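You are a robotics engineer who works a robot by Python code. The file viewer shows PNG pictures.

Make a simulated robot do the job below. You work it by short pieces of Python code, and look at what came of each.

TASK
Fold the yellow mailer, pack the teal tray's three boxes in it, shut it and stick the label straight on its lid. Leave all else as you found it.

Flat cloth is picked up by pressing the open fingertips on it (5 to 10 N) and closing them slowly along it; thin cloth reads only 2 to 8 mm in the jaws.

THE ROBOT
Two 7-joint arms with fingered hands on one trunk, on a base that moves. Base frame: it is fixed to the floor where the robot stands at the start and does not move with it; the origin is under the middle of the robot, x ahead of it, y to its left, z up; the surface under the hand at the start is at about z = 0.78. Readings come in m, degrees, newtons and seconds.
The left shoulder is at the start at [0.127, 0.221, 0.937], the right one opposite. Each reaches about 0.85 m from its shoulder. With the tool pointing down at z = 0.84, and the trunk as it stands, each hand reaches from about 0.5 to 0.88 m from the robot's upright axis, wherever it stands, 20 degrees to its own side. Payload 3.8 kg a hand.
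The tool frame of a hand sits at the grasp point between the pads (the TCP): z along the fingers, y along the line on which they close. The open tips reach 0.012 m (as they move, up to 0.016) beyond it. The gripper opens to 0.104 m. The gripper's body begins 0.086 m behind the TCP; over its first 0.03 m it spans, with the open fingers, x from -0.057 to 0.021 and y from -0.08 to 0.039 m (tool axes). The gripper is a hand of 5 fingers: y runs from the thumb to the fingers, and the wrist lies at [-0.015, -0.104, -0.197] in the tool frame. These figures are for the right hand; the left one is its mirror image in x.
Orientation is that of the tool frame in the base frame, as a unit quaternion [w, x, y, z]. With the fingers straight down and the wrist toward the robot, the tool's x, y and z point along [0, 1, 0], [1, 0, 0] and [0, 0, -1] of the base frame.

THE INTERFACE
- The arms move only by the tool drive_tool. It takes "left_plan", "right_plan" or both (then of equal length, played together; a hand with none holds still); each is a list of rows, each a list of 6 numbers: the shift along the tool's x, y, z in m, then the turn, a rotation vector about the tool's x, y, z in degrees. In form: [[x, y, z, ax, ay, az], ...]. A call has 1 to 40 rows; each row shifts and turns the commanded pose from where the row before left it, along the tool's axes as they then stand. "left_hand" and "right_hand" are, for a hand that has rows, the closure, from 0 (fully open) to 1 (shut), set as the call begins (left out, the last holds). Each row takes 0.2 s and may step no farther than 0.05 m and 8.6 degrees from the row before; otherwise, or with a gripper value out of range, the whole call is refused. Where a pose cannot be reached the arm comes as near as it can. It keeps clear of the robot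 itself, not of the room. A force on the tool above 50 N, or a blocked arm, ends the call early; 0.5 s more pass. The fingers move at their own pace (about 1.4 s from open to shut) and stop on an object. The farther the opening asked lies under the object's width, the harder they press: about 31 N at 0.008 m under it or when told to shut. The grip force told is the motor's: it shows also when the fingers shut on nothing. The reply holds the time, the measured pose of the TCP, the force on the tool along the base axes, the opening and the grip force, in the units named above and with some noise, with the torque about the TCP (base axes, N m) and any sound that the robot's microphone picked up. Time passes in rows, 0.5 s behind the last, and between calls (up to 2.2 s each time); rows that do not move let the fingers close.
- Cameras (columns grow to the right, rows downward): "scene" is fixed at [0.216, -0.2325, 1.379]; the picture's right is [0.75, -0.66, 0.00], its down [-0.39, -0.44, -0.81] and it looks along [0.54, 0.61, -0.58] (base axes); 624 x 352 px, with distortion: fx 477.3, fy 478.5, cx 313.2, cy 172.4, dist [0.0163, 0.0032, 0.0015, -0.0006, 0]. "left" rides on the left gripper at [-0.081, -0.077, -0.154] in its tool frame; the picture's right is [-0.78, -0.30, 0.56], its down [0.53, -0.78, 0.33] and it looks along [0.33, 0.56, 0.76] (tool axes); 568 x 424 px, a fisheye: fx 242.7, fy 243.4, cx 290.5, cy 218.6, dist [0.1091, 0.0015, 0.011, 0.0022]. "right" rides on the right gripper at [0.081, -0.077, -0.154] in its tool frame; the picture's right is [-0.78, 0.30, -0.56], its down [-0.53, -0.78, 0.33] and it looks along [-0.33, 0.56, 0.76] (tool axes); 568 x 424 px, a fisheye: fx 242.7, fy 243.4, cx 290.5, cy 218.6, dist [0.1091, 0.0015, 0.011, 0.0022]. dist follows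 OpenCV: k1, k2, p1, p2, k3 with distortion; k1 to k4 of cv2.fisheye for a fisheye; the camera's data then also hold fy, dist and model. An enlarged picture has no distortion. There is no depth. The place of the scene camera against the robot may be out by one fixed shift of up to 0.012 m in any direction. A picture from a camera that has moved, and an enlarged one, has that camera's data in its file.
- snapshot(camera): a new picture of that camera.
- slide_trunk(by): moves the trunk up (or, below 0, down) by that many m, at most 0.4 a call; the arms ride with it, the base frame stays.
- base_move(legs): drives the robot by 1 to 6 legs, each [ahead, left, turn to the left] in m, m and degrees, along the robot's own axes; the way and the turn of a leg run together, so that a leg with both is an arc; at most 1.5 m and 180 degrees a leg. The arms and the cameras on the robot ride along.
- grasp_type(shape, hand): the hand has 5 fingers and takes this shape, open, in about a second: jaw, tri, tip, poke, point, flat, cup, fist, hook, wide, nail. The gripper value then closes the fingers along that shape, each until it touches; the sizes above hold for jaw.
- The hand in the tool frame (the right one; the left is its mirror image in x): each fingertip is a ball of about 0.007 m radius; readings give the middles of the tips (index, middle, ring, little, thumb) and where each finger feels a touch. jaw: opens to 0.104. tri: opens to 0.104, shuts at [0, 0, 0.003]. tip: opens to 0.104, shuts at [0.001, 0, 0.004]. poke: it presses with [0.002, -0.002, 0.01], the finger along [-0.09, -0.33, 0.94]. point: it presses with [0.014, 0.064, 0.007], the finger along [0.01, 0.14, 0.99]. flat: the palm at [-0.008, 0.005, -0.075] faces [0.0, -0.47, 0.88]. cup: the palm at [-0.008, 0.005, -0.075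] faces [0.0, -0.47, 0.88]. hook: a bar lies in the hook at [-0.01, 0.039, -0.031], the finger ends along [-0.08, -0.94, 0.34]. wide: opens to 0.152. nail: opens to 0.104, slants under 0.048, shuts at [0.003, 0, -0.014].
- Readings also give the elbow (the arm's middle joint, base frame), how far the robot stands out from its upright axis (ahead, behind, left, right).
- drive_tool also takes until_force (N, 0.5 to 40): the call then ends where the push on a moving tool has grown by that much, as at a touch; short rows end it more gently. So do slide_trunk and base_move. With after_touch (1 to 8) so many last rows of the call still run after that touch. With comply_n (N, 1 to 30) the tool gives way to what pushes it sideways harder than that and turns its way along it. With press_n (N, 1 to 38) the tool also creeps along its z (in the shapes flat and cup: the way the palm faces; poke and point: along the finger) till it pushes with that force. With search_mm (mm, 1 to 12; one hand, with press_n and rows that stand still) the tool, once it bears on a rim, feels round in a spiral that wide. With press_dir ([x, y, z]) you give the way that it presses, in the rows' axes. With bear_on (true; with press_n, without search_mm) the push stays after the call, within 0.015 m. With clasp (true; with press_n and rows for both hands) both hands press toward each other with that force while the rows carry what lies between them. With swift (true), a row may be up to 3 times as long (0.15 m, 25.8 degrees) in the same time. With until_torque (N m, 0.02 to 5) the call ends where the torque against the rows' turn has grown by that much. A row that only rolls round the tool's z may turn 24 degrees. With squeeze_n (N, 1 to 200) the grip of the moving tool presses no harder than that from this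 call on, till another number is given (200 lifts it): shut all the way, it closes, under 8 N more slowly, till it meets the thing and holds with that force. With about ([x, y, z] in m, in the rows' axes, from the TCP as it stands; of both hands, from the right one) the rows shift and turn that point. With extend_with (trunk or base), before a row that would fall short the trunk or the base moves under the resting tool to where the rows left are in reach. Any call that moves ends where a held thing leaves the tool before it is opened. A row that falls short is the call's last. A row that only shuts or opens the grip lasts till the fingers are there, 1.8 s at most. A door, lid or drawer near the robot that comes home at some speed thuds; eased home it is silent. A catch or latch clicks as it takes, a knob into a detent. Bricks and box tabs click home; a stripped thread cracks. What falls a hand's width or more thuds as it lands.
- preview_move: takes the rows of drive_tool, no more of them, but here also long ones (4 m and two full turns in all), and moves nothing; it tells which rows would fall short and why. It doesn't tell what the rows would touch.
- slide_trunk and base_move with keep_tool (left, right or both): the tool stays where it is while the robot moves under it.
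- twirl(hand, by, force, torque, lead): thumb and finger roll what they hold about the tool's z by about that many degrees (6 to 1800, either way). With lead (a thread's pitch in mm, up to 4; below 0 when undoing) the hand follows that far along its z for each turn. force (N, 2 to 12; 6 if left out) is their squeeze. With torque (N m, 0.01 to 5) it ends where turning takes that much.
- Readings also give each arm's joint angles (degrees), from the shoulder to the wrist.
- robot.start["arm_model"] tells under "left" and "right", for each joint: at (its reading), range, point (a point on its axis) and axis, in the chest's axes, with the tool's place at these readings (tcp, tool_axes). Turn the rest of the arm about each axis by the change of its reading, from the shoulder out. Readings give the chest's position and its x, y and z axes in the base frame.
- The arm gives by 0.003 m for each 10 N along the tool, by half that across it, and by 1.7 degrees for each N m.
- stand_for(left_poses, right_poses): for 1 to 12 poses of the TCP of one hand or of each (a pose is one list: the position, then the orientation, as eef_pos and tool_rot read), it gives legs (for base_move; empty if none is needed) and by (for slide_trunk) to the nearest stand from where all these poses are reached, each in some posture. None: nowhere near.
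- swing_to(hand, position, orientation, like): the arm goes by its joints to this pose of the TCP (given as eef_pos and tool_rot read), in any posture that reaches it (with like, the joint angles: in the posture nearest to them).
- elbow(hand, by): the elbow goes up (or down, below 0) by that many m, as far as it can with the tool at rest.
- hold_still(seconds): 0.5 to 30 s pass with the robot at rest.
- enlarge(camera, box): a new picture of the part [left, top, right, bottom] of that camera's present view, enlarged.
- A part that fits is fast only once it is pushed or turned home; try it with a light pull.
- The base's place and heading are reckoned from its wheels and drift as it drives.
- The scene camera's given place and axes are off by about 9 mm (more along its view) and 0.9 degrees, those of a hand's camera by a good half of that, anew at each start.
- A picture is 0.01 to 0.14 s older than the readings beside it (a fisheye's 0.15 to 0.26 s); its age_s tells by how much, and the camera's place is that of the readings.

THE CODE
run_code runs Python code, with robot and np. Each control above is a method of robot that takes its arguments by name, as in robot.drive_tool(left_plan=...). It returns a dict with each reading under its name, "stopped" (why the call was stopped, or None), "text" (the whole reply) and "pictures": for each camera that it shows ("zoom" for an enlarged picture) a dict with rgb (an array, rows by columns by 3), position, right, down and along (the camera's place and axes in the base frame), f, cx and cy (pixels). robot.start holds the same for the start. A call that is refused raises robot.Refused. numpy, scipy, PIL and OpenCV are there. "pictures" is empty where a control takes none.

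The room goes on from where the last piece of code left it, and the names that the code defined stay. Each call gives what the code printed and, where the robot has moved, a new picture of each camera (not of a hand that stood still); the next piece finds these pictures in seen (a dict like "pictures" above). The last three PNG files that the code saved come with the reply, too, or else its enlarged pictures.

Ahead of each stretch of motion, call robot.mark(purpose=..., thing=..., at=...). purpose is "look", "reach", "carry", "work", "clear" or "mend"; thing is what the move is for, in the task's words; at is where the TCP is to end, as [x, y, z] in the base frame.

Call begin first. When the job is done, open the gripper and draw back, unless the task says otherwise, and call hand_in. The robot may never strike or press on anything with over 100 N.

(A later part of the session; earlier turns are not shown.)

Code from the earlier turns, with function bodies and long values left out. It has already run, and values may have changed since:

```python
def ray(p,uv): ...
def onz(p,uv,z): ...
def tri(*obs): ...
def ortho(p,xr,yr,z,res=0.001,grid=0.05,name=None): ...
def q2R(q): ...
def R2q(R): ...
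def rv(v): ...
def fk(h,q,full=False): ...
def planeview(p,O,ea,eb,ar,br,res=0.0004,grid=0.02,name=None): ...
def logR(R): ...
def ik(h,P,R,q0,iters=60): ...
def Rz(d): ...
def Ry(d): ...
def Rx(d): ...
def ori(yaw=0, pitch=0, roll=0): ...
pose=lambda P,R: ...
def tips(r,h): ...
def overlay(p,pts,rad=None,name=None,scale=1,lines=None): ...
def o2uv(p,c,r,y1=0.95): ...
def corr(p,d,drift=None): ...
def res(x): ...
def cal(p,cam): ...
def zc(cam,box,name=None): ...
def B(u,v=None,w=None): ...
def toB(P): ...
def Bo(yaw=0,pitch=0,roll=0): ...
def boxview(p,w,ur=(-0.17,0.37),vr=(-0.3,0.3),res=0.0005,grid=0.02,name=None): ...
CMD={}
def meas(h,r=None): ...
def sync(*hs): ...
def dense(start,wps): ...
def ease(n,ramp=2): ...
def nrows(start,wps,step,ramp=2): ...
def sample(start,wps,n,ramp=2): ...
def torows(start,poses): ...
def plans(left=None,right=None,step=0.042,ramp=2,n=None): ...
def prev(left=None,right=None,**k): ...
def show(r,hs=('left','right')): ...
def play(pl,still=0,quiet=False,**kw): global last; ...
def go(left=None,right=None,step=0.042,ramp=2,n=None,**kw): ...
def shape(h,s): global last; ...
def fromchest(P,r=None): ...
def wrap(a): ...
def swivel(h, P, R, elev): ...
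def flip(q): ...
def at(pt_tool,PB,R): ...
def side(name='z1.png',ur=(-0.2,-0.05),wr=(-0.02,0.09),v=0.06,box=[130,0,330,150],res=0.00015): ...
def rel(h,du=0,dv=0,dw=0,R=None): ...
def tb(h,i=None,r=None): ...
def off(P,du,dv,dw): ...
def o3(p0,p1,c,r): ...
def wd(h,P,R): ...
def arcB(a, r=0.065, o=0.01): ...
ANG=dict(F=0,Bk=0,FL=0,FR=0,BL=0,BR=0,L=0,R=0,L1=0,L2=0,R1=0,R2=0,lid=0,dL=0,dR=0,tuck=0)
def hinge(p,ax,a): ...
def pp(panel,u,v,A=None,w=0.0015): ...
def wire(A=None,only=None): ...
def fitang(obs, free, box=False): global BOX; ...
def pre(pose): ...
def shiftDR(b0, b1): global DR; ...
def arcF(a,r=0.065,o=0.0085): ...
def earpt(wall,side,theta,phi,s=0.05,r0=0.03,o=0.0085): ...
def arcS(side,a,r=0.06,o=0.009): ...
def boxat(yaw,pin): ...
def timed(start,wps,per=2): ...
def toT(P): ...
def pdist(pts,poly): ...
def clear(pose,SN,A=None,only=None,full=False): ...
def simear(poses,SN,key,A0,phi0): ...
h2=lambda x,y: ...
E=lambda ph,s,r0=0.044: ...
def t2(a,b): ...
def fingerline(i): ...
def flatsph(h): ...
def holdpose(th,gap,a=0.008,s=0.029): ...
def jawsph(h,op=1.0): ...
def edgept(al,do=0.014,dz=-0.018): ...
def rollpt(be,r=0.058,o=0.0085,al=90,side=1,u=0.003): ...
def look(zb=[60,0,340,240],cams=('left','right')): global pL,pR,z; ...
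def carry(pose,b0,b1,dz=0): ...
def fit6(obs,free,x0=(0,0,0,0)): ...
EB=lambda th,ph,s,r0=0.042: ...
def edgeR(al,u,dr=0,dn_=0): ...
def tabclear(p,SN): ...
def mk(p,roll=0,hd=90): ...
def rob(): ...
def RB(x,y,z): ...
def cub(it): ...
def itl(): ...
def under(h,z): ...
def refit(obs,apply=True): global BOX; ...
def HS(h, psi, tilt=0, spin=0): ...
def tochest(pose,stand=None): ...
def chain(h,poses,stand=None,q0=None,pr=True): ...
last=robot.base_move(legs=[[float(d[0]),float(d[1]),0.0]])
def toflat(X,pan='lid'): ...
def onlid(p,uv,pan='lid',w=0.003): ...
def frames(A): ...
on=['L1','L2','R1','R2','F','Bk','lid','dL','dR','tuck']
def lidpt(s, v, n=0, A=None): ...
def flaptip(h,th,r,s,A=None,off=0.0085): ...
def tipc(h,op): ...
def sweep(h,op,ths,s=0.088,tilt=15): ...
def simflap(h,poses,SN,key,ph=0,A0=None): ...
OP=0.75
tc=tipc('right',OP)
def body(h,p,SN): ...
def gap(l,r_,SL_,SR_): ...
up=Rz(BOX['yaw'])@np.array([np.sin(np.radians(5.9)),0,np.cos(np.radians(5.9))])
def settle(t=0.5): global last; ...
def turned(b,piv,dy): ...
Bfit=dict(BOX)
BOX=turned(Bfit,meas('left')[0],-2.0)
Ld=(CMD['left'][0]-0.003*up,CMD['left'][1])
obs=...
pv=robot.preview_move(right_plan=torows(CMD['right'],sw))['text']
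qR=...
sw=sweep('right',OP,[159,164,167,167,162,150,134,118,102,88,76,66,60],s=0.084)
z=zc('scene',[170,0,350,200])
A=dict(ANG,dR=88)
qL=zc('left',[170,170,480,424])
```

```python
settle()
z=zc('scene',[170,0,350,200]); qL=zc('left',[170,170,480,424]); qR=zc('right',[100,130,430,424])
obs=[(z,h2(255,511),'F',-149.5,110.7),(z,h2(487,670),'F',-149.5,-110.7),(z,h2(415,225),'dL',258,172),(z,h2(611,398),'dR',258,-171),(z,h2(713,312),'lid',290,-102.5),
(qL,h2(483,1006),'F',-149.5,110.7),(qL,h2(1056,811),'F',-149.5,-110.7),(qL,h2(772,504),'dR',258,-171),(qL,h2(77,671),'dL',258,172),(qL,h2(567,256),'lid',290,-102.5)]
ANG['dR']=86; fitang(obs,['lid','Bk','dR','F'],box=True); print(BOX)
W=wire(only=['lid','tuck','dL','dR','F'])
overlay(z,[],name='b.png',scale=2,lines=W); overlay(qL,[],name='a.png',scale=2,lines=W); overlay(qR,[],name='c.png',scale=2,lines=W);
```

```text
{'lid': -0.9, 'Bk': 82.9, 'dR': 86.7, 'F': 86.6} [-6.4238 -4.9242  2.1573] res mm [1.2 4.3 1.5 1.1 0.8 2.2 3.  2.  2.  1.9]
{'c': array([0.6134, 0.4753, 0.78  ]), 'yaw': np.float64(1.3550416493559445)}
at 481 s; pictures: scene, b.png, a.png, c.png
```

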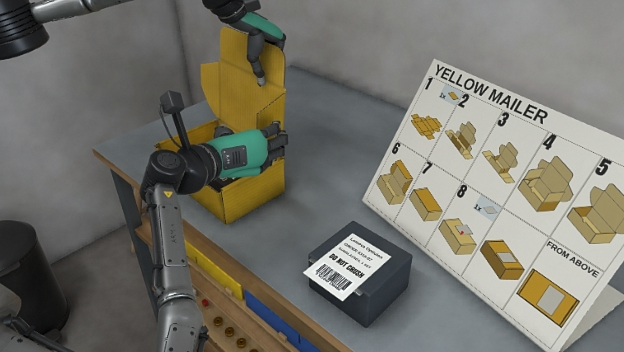

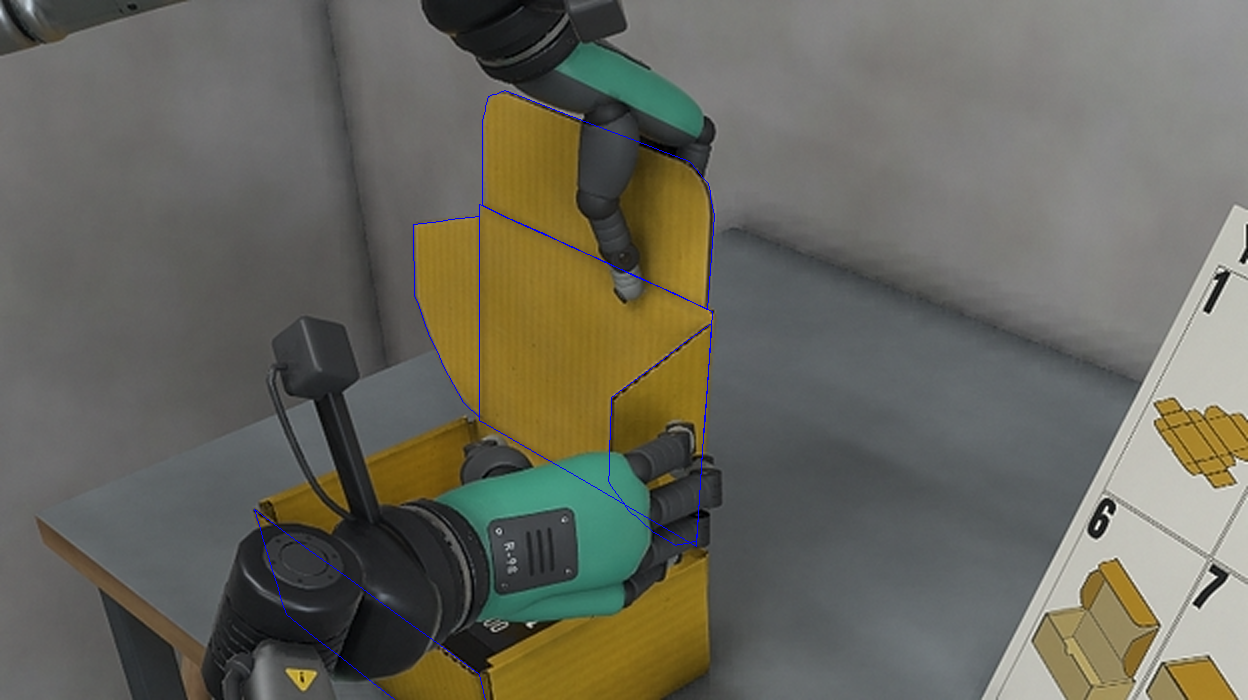

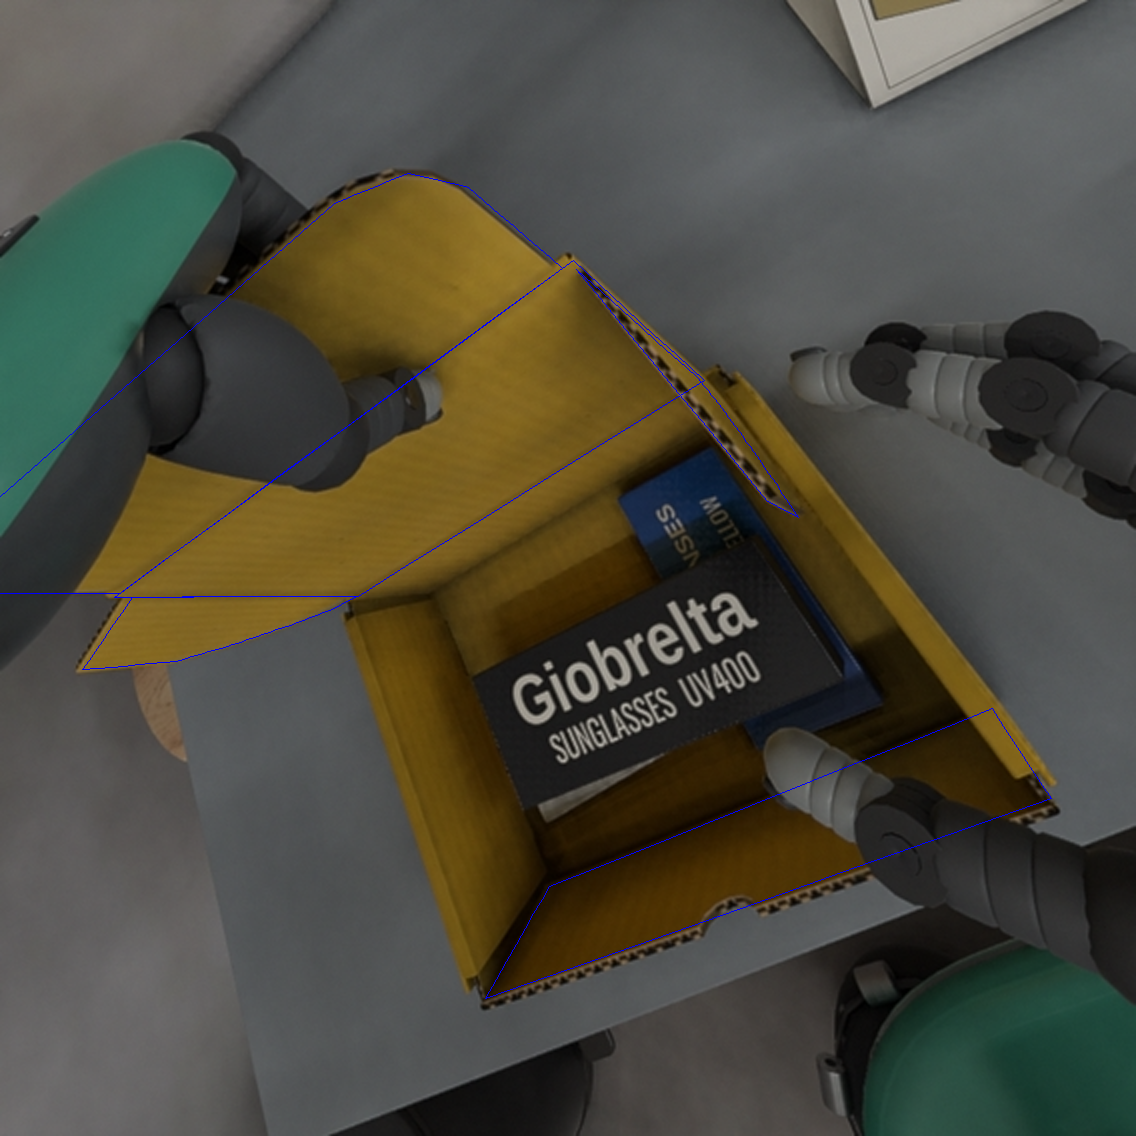

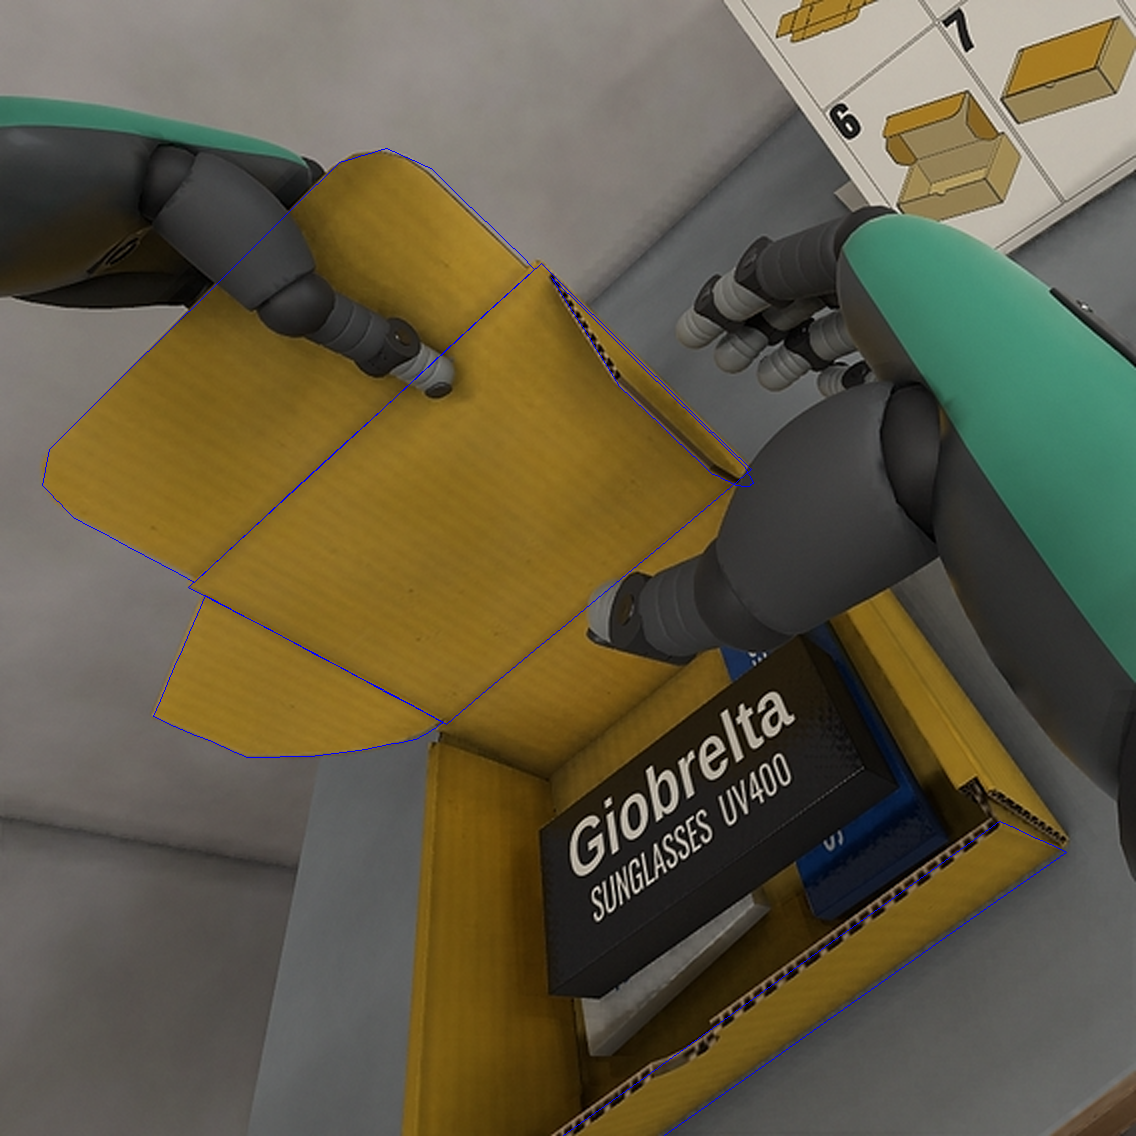

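```python
sync('left','right')
Afree=dict(ANG,Bk=84.5,lid=-1.0); ANGheld=dict(ANG); ANG.update(Afree)
up=Rz(BOX['yaw'])@np.array([np.sin(np.radians(6.5)),0,np.cos(np.radians(6.5))])
tcl=tipc('left',OP); SL75=jawsph('left',OP); SR55=jawsph('right',0.55)
swL=sweep('left',OP,[-18],s=0.084)
P0,R0_=CMD['left']
wpsL=[(B(0.097,0.0,0.236),R0_),(B(0.09,0.10,0.25),Bo(-2,-2)),at(tcl,(0.128,0.178,0.215),Bo(-8,5,35)),at(tcl,(0.118,0.182,0.175),HS('left',62,28)),swL[0]]
aL=[(P0+0.002*up,R0_)]*3; aL+=sample(aL[-1],wpsL,nrows(aL[-1],wpsL,0.04),2)
RRp=Bo(-3,-5); PRp=B(lidpt(0.139,0.040))
wpsR=[at(tc,(0.07,-0.165,0.205),HS('right',55,38)),(B(0.07,-0.16,0.262),Bo(2,2,-12)),(B(0.092,-0.07,0.258),RRp),(B(0.094,0.01,0.24),RRp),(PRp+0.008*up,RRp)]
nR=nrows(CMD['right'],wpsR,0.04); aR=sample(CMD['right'],wpsR,nR,2)
print(len(aL),len(aR))
n=max(len(aL),len(aR)+1); aR=[CMD['right']]*(n-len(aR))+aR; aL=aL+[aL[-1]]*(n-len(aL))
for l,r_ in zip(aL,aR): print(np.round(toB(l[0]),3),clear(l,SL75,only=on)[:3],np.round(toB(r_[0]),3),clear(r_,SR55,only=on)[:3],gap(l,r_,SL75,SR55),wd('right',*r_))
sw2=sweep('left',OP,[-4,4,14,26,38,50,62,74,86,98,112,126,138,150,160,167],s=0.084)
print(robot.preview_move(left_plan=torows(CMD['left'],aL+sw2),right_plan=torows(CMD['right'],aR+[(PRp,RRp)]*len(sw2)))['text'])
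```

```text
31 22
[ 0.103 -0.044  0.219] ('tuck', 8.7, 'P') [ 0.011 -0.106  0.175] ('dR', 13.1, 'I0.0') 0.079 0.323
[ 0.103 -0.044  0.219] ('tuck', 8.7, 'P') [ 0.011 -0.106  0.175] ('dR', 13.1, 'I0.0') 0.079 0.323
[ 0.103 -0.044  0.219] ('tuck', 8.7, 'P') [ 0.011 -0.106  0.175] ('dR', 13.1, 'I0.0') 0.079 0.323
[ 0.101 -0.032  0.225] ('tuck', 13.0, 'P') [ 0.011 -0.106  0.175] ('dR', 13.1, 'I0.0') 0.086 0.323
[ 0.098 -0.008  0.234] ('tuck', 18.0, 'P') [ 0.011 -0.106  0.175] ('dR', 13.1, 'I0.0') 0.103 0.323
[0.095 0.03  0.242] ('tuck', 23.5, 'P') [ 0.011 -0.106  0.175] ('dR', 13.1, 'I0.0') 0.132 0.323
[0.092 0.069 0.248] ('tuck', 25.1, 'I2.5') [ 0.011 -0.106  0.175] ('dR', 13.1, 'I0.0') 0.164 0.323
[0.09  0.105 0.25 ] ('tuck', 26.8, 'I2.4') [ 0.011 -0.106  0.175] ('dR', 13.1, 'I0.0') 0.192 0.323
[0.088 0.127 0.246] ('tuck', 26.8, 'I2.4') [ 0.011 -0.106  0.175] ('dR', 13.1, 'I0.0') 0.186 0.323
[0.086 0.148 0.239] ('tuck', 28.5, 'I2.6') [ 0.013 -0.11   0.178] ('dR', 16.5, 'I0.0') 0.176 0.323
[0.084 0.165 0.229] ('tuck', 25.2, 'P') [ 0.017 -0.118  0.186] ('dR', 23.5, 'I0.0') 0.167 0.326
[0.083 0.177 0.22 ] ('tuck', 22.7, 'P') [ 0.023 -0.129  0.196] ('dR', 18.6, 'T0.0') 0.158 0.333
[0.082 0.182 0.214] ('tuck', 17.3, 'P') [ 0.029 -0.137  0.205] ('dR', 16.7, 'T0.0') 0.147 0.346
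[0.081 0.183 0.21 ] ('tuck', 22.7, 'P') [ 0.034 -0.141  0.212] ('dR', 18.9, 'T0.0') 0.156 0.36
[0.081 0.182 0.207] ('tuck', 31.0, 'P') [ 0.038 -0.145  0.219] ('dR', 23.3, 'T0.0') 0.158 0.373
[0.08  0.182 0.205] ('dL', 31.7, 'I0.0') [ 0.041 -0.147  0.226] ('dR', 29.2, 'T0.0') 0.157 0.386
[0.08  0.181 0.203] ('dL', 31.3, 'I0.0') [ 0.044 -0.15   0.233] ('dR', 35.9, 'T0.0') 0.156 0.399
[0.079 0.181 0.201] ('dL', 30.9, 'I0.0') [ 0.047 -0.152  0.239] ('dR', 42.7, 'T0.0') 0.155 0.413
[0.079 0.18  0.199] ('dL', 30.4, 'I0.0') [ 0.05  -0.154  0.245] ('dR', 49.4, 'T0.0') 0.155 0.426
[0.078 0.179 0.198] ('dL', 29.8, 'I0.0') [ 0.053 -0.156  0.25 ] ('tuck', 52.3, 'I0.0') 0.156 0.439
[0.078 0.177 0.196] ('dL', 29.1, 'I0.0') [ 0.056 -0.158  0.255] ('tuck', 51.3, 'I0.0') 0.157 0.452
[0.078 0.176 0.195] ('dL', 28.2, 'I0.0') [ 0.059 -0.159  0.258] ('tuck', 50.2, 'I0.0') 0.159 0.465
[0.077 0.174 0.193] ('dL', 27.2, 'I0.0') [ 0.063 -0.16   0.261] ('tuck', 48.0, 'I0.7') 0.162 0.477
[0.077 0.172 0.191] ('dL', 25.9, 'I0.0') [ 0.068 -0.16   0.262] ('tuck', 45.3, 'I1.0') 0.165 0.49
[0.077 0.17  0.189] ('dL', 24.4, 'I0.0') [ 0.077 -0.146  0.262] ('tuck', 35.1, 'I0.7') 0.17 0.509
[0.077 0.168 0.186] ('dL', 23.0, 'I0.0') [ 0.086 -0.109  0.26 ] ('tuck', 14.9, 'I0.0') 0.162 0.533
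[0.077 0.165 0.183] ('dL', 21.7, 'I0.0') [ 0.092 -0.071  0.258] ('tuck', 18.9, 'R0.0') 0.156 0.553
[0.076 0.162 0.179] ('dL', 21.0, 'I0.0') [ 0.093 -0.033  0.252] ('tuck', 17.5, 'L0.0') 0.137 0.564
[0.076 0.155 0.173] ('dL', 20.0, 'I0.3') [0.094 0.005 0.242] ('tuck', 19.6, 'L0.0') 0.12 0.577
[0.076 0.148 0.167] ('dL', 18.8, 'I0.7') [0.095 0.028 0.232] ('tuck', 14.5, 'P') 0.1 0.585
[0.076 0.144 0.164] ('dL', 17.8, 'I1.2') [0.096 0.04  0.227] ('tuck', 9.9, 'P') 0.087 0.59
Traceback (most recent call last):
  File "code212", line 16, in <module>
    print(robot.preview_move(left_plan=torows(CMD['left'],aL+sw2),right_plan=torows(CMD['right'],aR+[(PRp,RRp)]*len(sw2)))['text'])
          ~~~~~~~~~~~~~~~~~~^^^^^^^^^^^^^^^^^^^^^^^^^^^^^^^^^^^^^^^^^^^^^^^^^^^^^^^^^^^^^^^^^^^^^^^^^^^^^^^^^^^^^^^^^^^^^^
Refused: the rows must be a list of 1 to 40 entries
at 481 s; pictures: none, as the robot has not moved
```

```python
n=len(aL); aR=[CMD['right']]*4+sample(CMD['right'],wpsR,n-4,3)
print(min(gap(l,r_,SL75,SR55) for l,r_ in zip(aL,aR)),min(clear(p,SR55,only=on)[1] for p in aR))
pv=robot.preview_move(left_plan=torows(CMD['left'],aL+sw2[3::2]),right_plan=torows(CMD['right'],aR+[(PRp,RRp)]*len(sw2[3::2])))['text']; print(pv[:200])
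if pv.startswith('every'):
    robot.mark(purpose='reach',thing="mailer's left dust flap and lid",at=[float(v) for v in aL[-1][0]])
    r=play({'left':aL,'right':aR},left_hand=0.25,right_hand=0.42)
    settle(); print(last['left_fingertips'])
    W=wire(only=['lid','tuck','dL','dR','F'])
    z=zc('scene',[170,0,350,200]); qL=zc('left',[130,100,480,424]); qR=zc('right',[90,170,400,424])
    overlay(z,[],name='b.png',scale=2,lines=W); overlay(qL,[],name='a.png',scale=2,lines=W); overlay(qR,[],name='c.png',scale=2,lines=W)
```

```text
0.079 9.9
every row is in reach
left fingertips at the last pose, as now bent (base frame): [[0.658, 0.498, 0.953], [0.654, 0.501, 0.937], [0.647, 0.504, 0.922], [0.634, 0.512, 0.911], [0.649, 0.49, 0.948]]
rig
t 487.2 stopped: None
  > left joints allow a turn about the tool's z of: [360.0, -160.0]
  > right joints allow a turn about the tool's z of: [30.0, -60.0]
  left B [0.0742 0.1446 0.1635] F(B) [ 0.3 -0.8 -0.1] w 0.0782 g 0.1 q [61.3, 56.0, -57.1, 104.0, 20.4, -21.3, 129.7] err [-2.   0.5 -0.7] 0.5
  right B [0.0945 0.04   0.2243] F(B) [ 0.3 -0.4  0.2] w 0.0599 g 0.0 q [104.6, -0.3, -66.1, 49.2, 50.4, -89.2, 49.5] err [-1.2 -0.  -2.4] 0.2
[[-0.0062, 0.0463, 0.0044], [0.0109, 0.0453, 0.0045], [0.0282, 0.0461, 0.0003], [0.0435, 0.0468, -0.0134], [-0.0003, -0.0465, 0.0028]]
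at 488 s; pictures: scene, right, left, b.png, a.png, c.png
```

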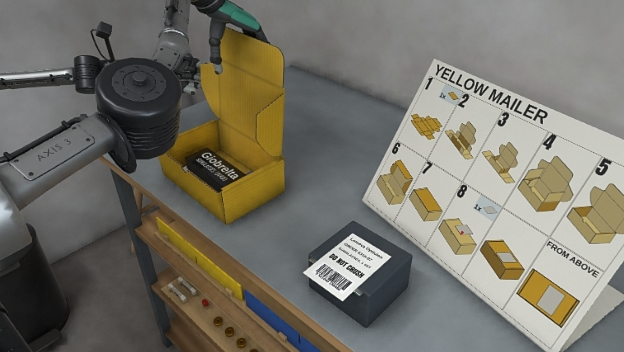

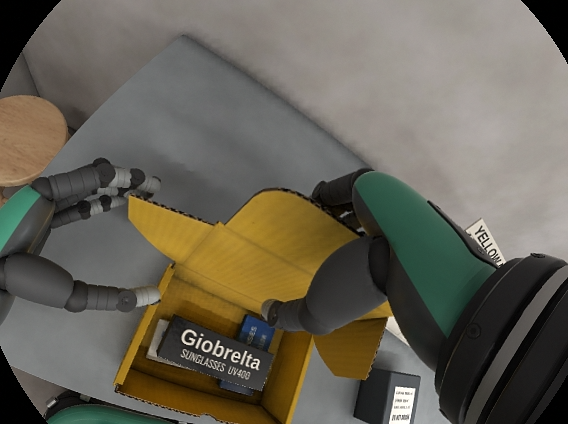

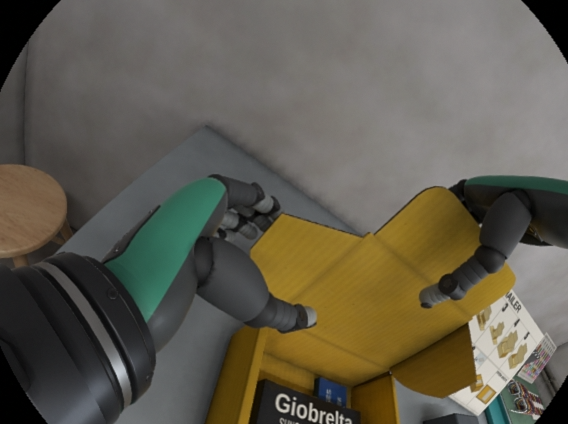

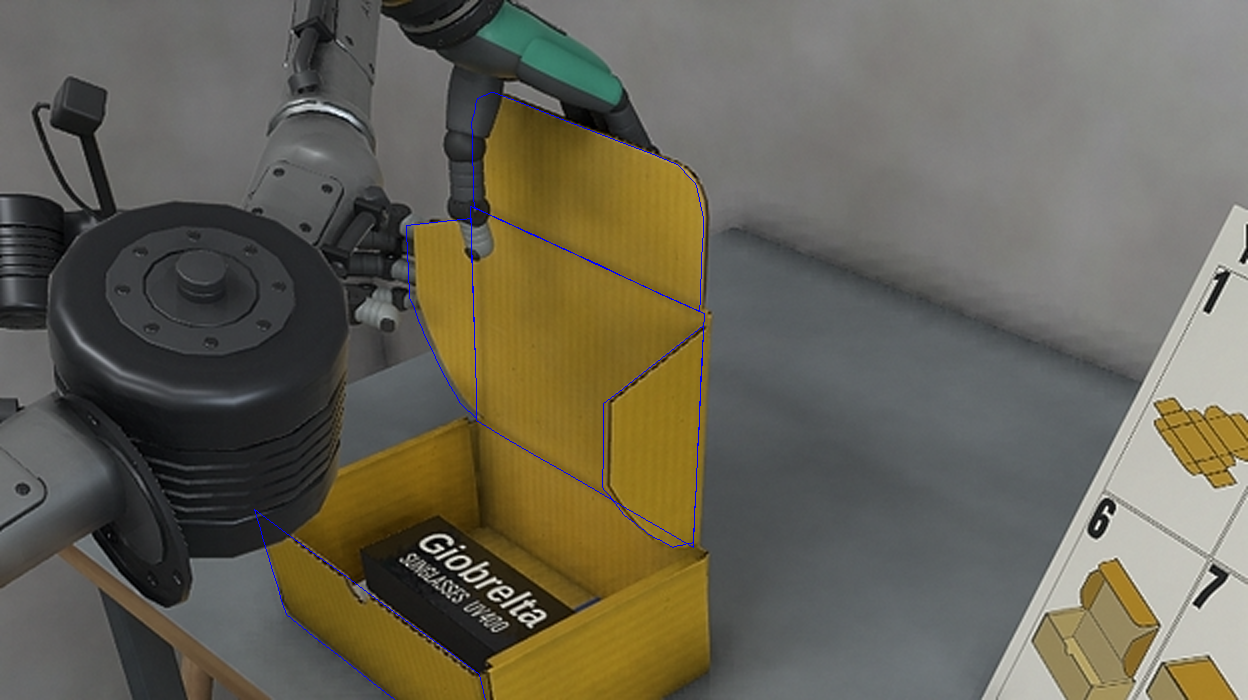

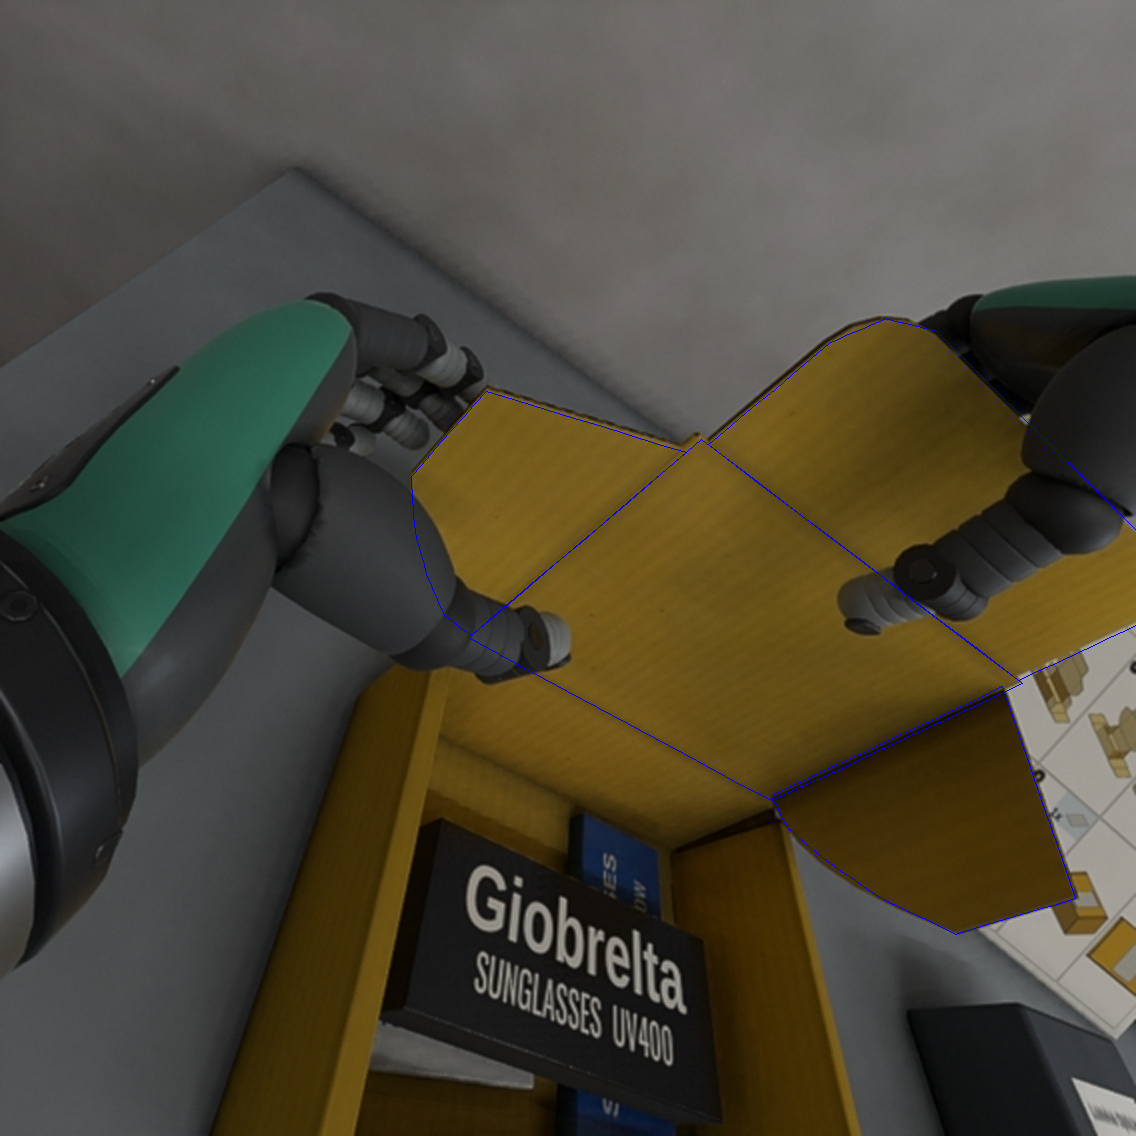

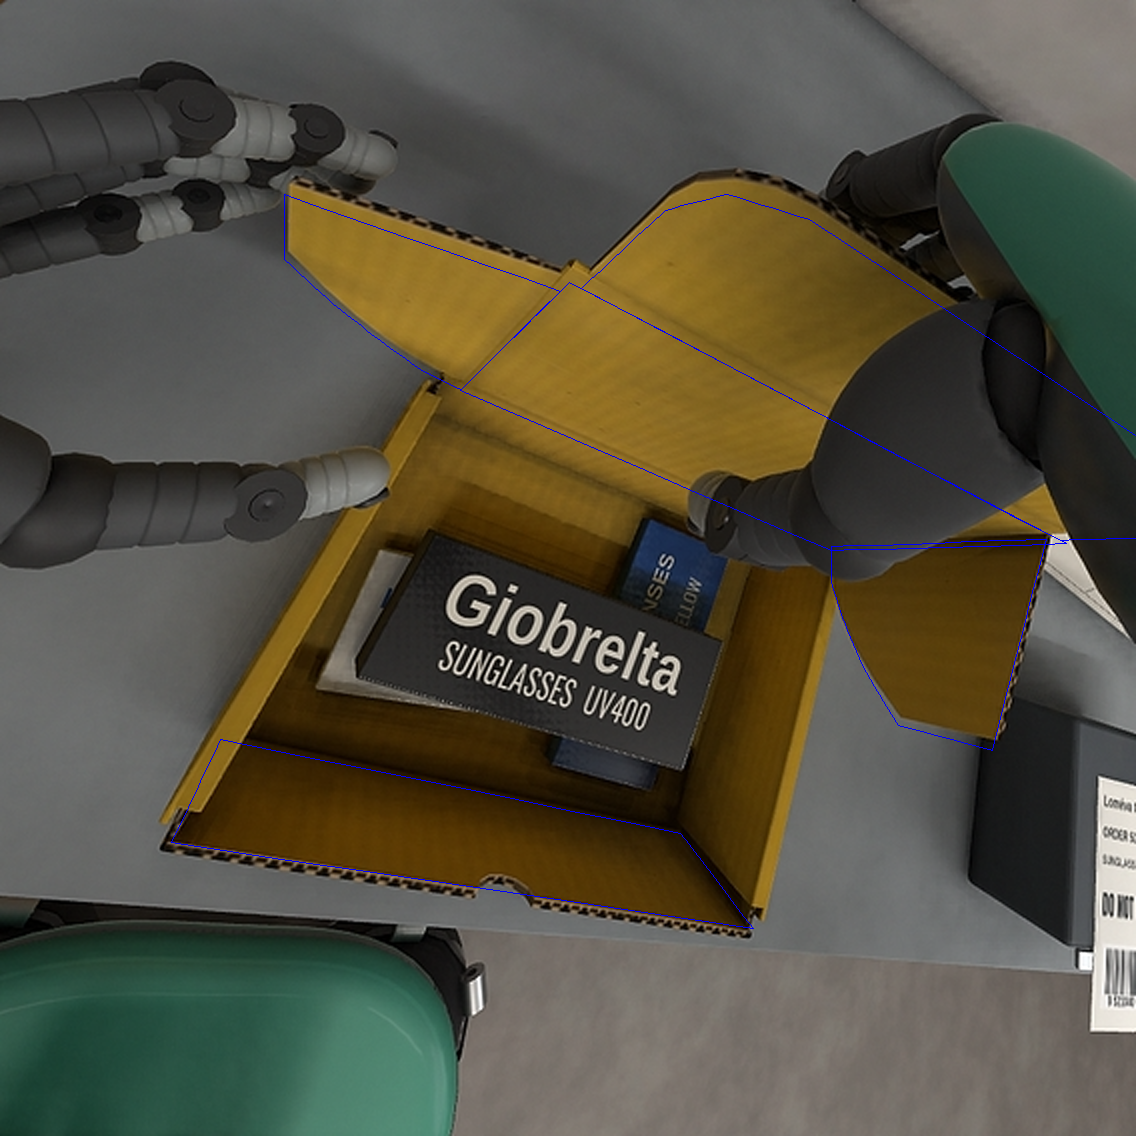

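```python
obs=[(z,h2(412,226),'dL',258,172),(z,h2(610,402),'dR',258,-171),(z,h2(710,313),'lid',290,-102.5),(z,h2(487,668),'F',-149.5,-110.7),
(qR,h2(163,848),'F',-149.5,110.7),(qR,h2(750,935),'F',-149.5,-110.7),(qR,h2(291,180),'dL',258,172),(qR,h2(572,264),'lid',290,102.5),(qR,h2(1000,738),'dR',258,-171),
(qL,h2(488,388),'dL',258,172),(qL,h2(697,435),'lid',290,102.5),(qL,h2(1076,898),'dR',258,-171)]
fitang(obs,['lid','dR','F'],box=True); print(BOX)
RRp=Bo(3,-6); PRp=B(lidpt(0.139,0.040))
robot.mark(purpose='reach',thing="mailer's lid",at=[float(v) for v in PRp])
r=go(right=[(PRp,RRp)],n=2)
r=play({'right':[]},still=2,right_hand=1.0,squeeze_n=28)
settle(); show(last,('right',)); print(last['right_fingertips'])
W=wire(only=['lid','tuck','dL','dR','F'])
z=zc('scene',[170,0,350,200]); qR=zc('right',[90,170,400,424])
overlay(z,[],name='b.png',scale=2,lines=W); overlay(qR,[],name='c.png',scale=2,lines=W);
```

```text
{'lid': -1.9, 'dR': 84.6, 'F': 86.4} [ 0.9093  0.2612 -0.2027] res mm [1.5 0.9 1.3 4.8 2.4 2.4 1.4 2.  0.7 0.8 1.  2.9]
{'c': array([0.6144, 0.4756, 0.78  ]), 'yaw': np.float64(1.152324535282595)}
t 488.5 stopped: None
  > right joints allow a turn about the tool's z of: [30.0, -60.0]
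  right B [0.0966 0.0397 0.2162] F(B) [ 0.   0.1 -0.7] w 0.0599 g 0.1 q [103.8, 0.1, -65.2, 48.4, 52.0, -87.2, 43.2] err [-0.4 -0.3 -2.3] 0.3
t 491.2 stopped: None
  > left_mean force: [0.09, -0.1, 0.03]
  > right_mean force: [-0.13, -0.04, 0.12]
  > right_touch: [[0.0055, -0.0001, 0.0039], [-0.009, -0.0019, 0.003], [-0.0278, -0.0025, 0.0007], -, [0.0001, -0.0037, 0.0023]]
  > right joints allow a turn about the tool's z of: [30.0, -60.0]
  right B [0.097  0.0411 0.2162] F(B) [-0.3  0.1 -0.5] w 0.0003 g 28.0 q [103.8, 0.2, -65.3, 48.5, 52.0, -87.1, 43.3] err [-0.   1.1 -2.3] 0.3
t 491.7 stopped: None
  > left_mean force: [0.34, -0.23, 0.04]
  > right_mean force: [0.51, -0.4, 0.25]
  > right_touch: [[0.0073, 0.0004, 0.0042], [-0.0099, -0.0019, 0.0041], [-0.0277, -0.0032, 0.0011], -, [0.0012, -0.004, 0.0029]]
  right B [0.097  0.0412 0.2163] F(B) [ 0.8  0.4 -0.1] w 0.0003 g 27.7 q [103.8, 0.2, -65.3, 48.6, 52.0, -87.1, 43.2] err [-0.   1.2 -2.2] 0.3
[[0.0076, 0.0052, 0.0038], [-0.0102, 0.0029, 0.0042], [-0.0273, 0.0009, 0.0007], [-0.0429, 0.0019, -0.0124], [0.0012, -0.008, 0.0033]]
at 492 s; pictures: scene, right, b.png, c.png
```

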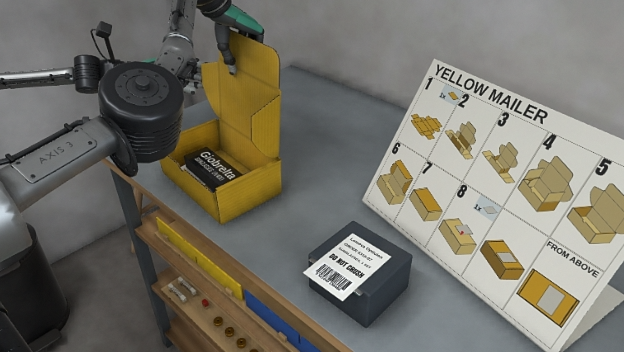

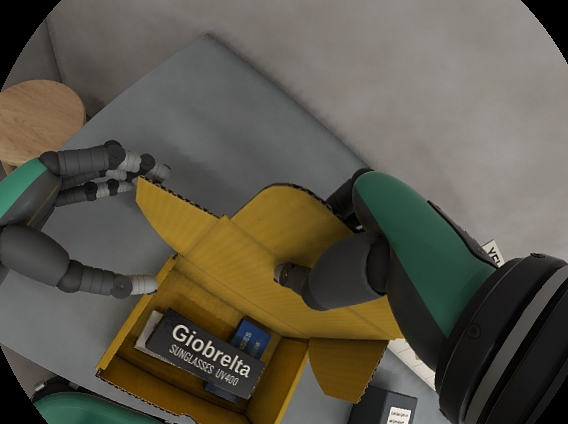

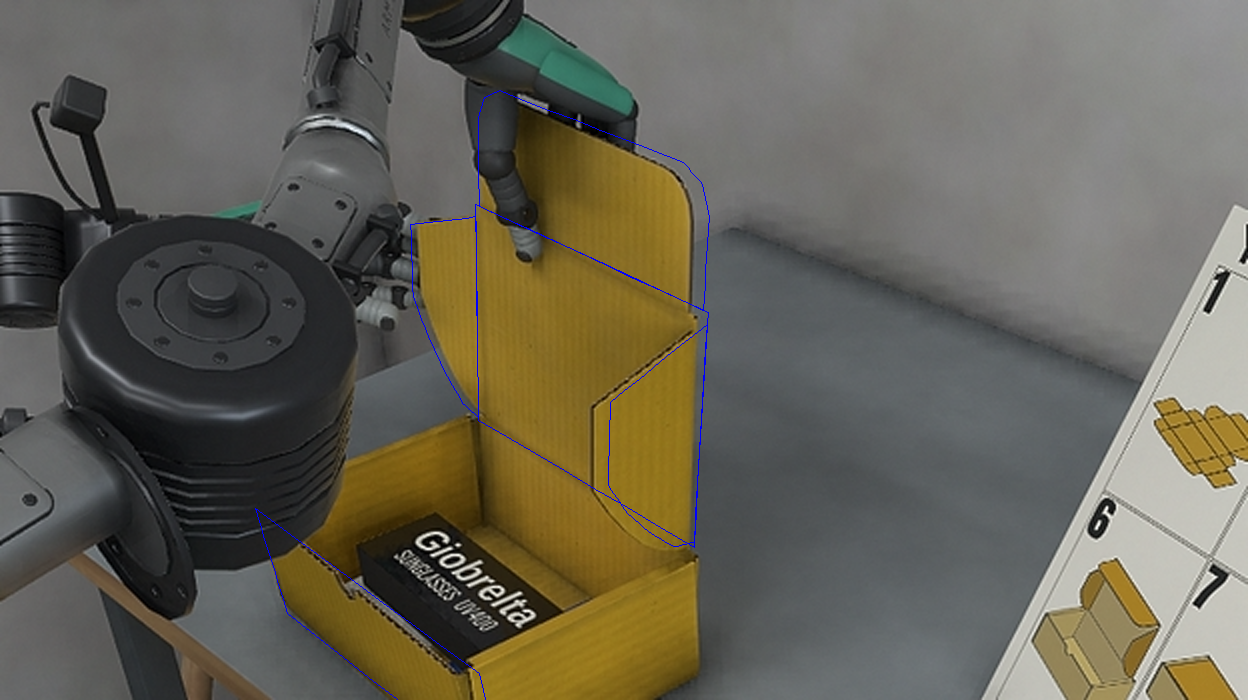

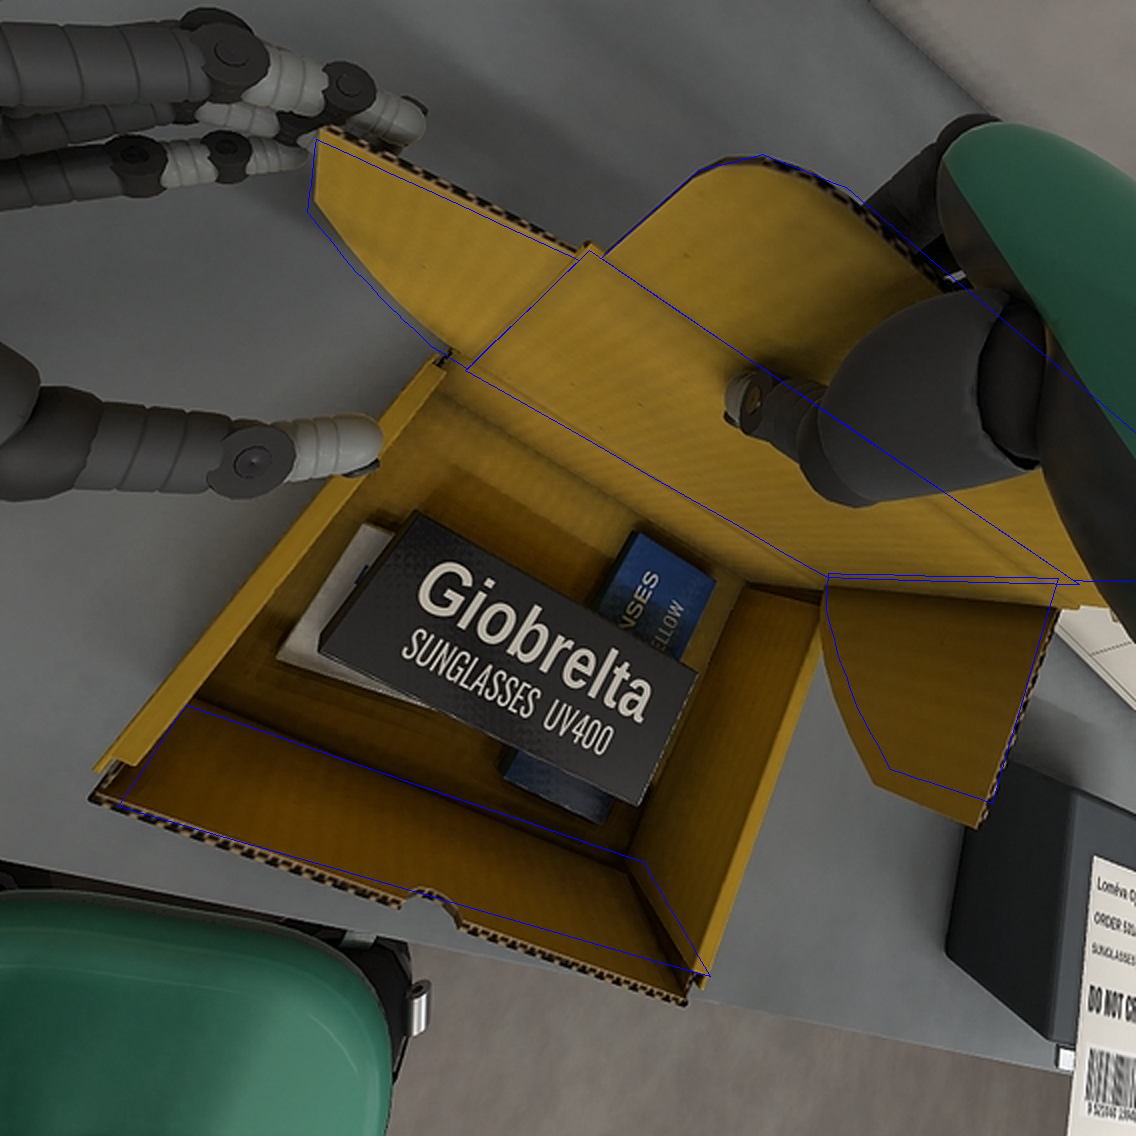

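```python
obs=[(z,h2(417,225),'dL',258,172),(z,h2(594,407),'dR',258,-171),(z,h2(696,317),'lid',290,-102.5),(z,h2(472,667),'F',-149.5,-110.7),
(qR,h2(92,799),'F',-149.5,110.7),(qR,h2(686,1002),'F',-149.5,-110.7),(qR,h2(323,128),'dL',258,172),(qR,h2(588,244),'lid',290,102.5),(qR,h2(981,827),'dR',258,-171)]
fitang(obs,['lid','dR'],box=True); print(BOX)
Bfit=dict(BOX); BOX=turned(Bfit,meas('right')[0],2.0); BOX['c']=BOX['c']+Rz(BOX['yaw'])@np.array([-0.002,0,0])
sw=sweep('left',OP,[-10,-1,10,22,35,48,62,76,90,104,118,131,142,149,152],s=0.084)
Rd=(CMD['right'][0]-0.003*up,CMD['right'][1])
pv=robot.preview_move(left_plan=torows(CMD['left'],sw))['text']; print(pv[:60])
robot.mark(purpose='work',thing="mailer's left dust flap",at=[float(v) for v in sw[-1][0]])
r=play({'left':sw,'right':[Rd]*len(sw)},still=2)
W=wire(dict(ANG,dL=152),only=['lid','tuck','dL','dR','F'])
z=zc('scene',[170,0,350,200]); qR=zc('right',[90,170,400,424]); qL=zc('left',[170,100,450,380])
overlay(z,[],name='b.png',scale=2,lines=W); overlay(qR,[],name='c.png',scale=2,lines=W); overlay(qL,[],name='a.png',scale=2,lines=W);
```

```text
{'lid': -1.1, 'dR': 84.9} [-1.8095  3.5909 -2.1308] res mm [2.2 1.4 0.5 5.7 2.4 3.  0.5 1.4 1.2]
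{'c': array([0.6125, 0.4792, 0.78  ]), 'yaw': np.float64(-0.9784341594432957)}
every row is in reach
left fingertips at the last pose, as n
t 495.9 stopped: None
  > left_mean force: [-1.08, 0.32, 0.52]
  > left_touch: [[-0.0102, 0.0496, 0.0113], -, -, -, -]
  > right_mean force: [1.05, -1.67, 3.05]
  > right_touch: [[0.0072, -0.0008, 0.0041], [-0.0104, -0.0018, 0.0037], [-0.0262, -0.0032, -0.0003], [-0.041, -0.0036, -0.012], [0.0017, -0.0038, 0.0035]]
  > left joints allow a turn about the tool's z of: [220.0, -120.0]
  > right joints allow a turn about the tool's z of: [30.0, -60.0]
  left B [0.0267 0.0288 0.1695] F(B) [-1.7  0.6  1. ] w 0.0775 g 0.1 q [53.3, 31.9, -56.6, 118.1, -14.7, -68.7, 145.1] err [ 0.8  1.  -1.6] 0.4
  right B [0.0981 0.0403 0.2153] F(B) [ 1.3 -2.3  3.8] w 0.0003 g 27.7 q [103.7, 0.5, -65.1, 49.1, 52.0, -87.2, 43.2] err [-0.8  0.3 -0.2] 0.2
at 496 s; pictures: scene, left, b.png, c.png, a.png
```

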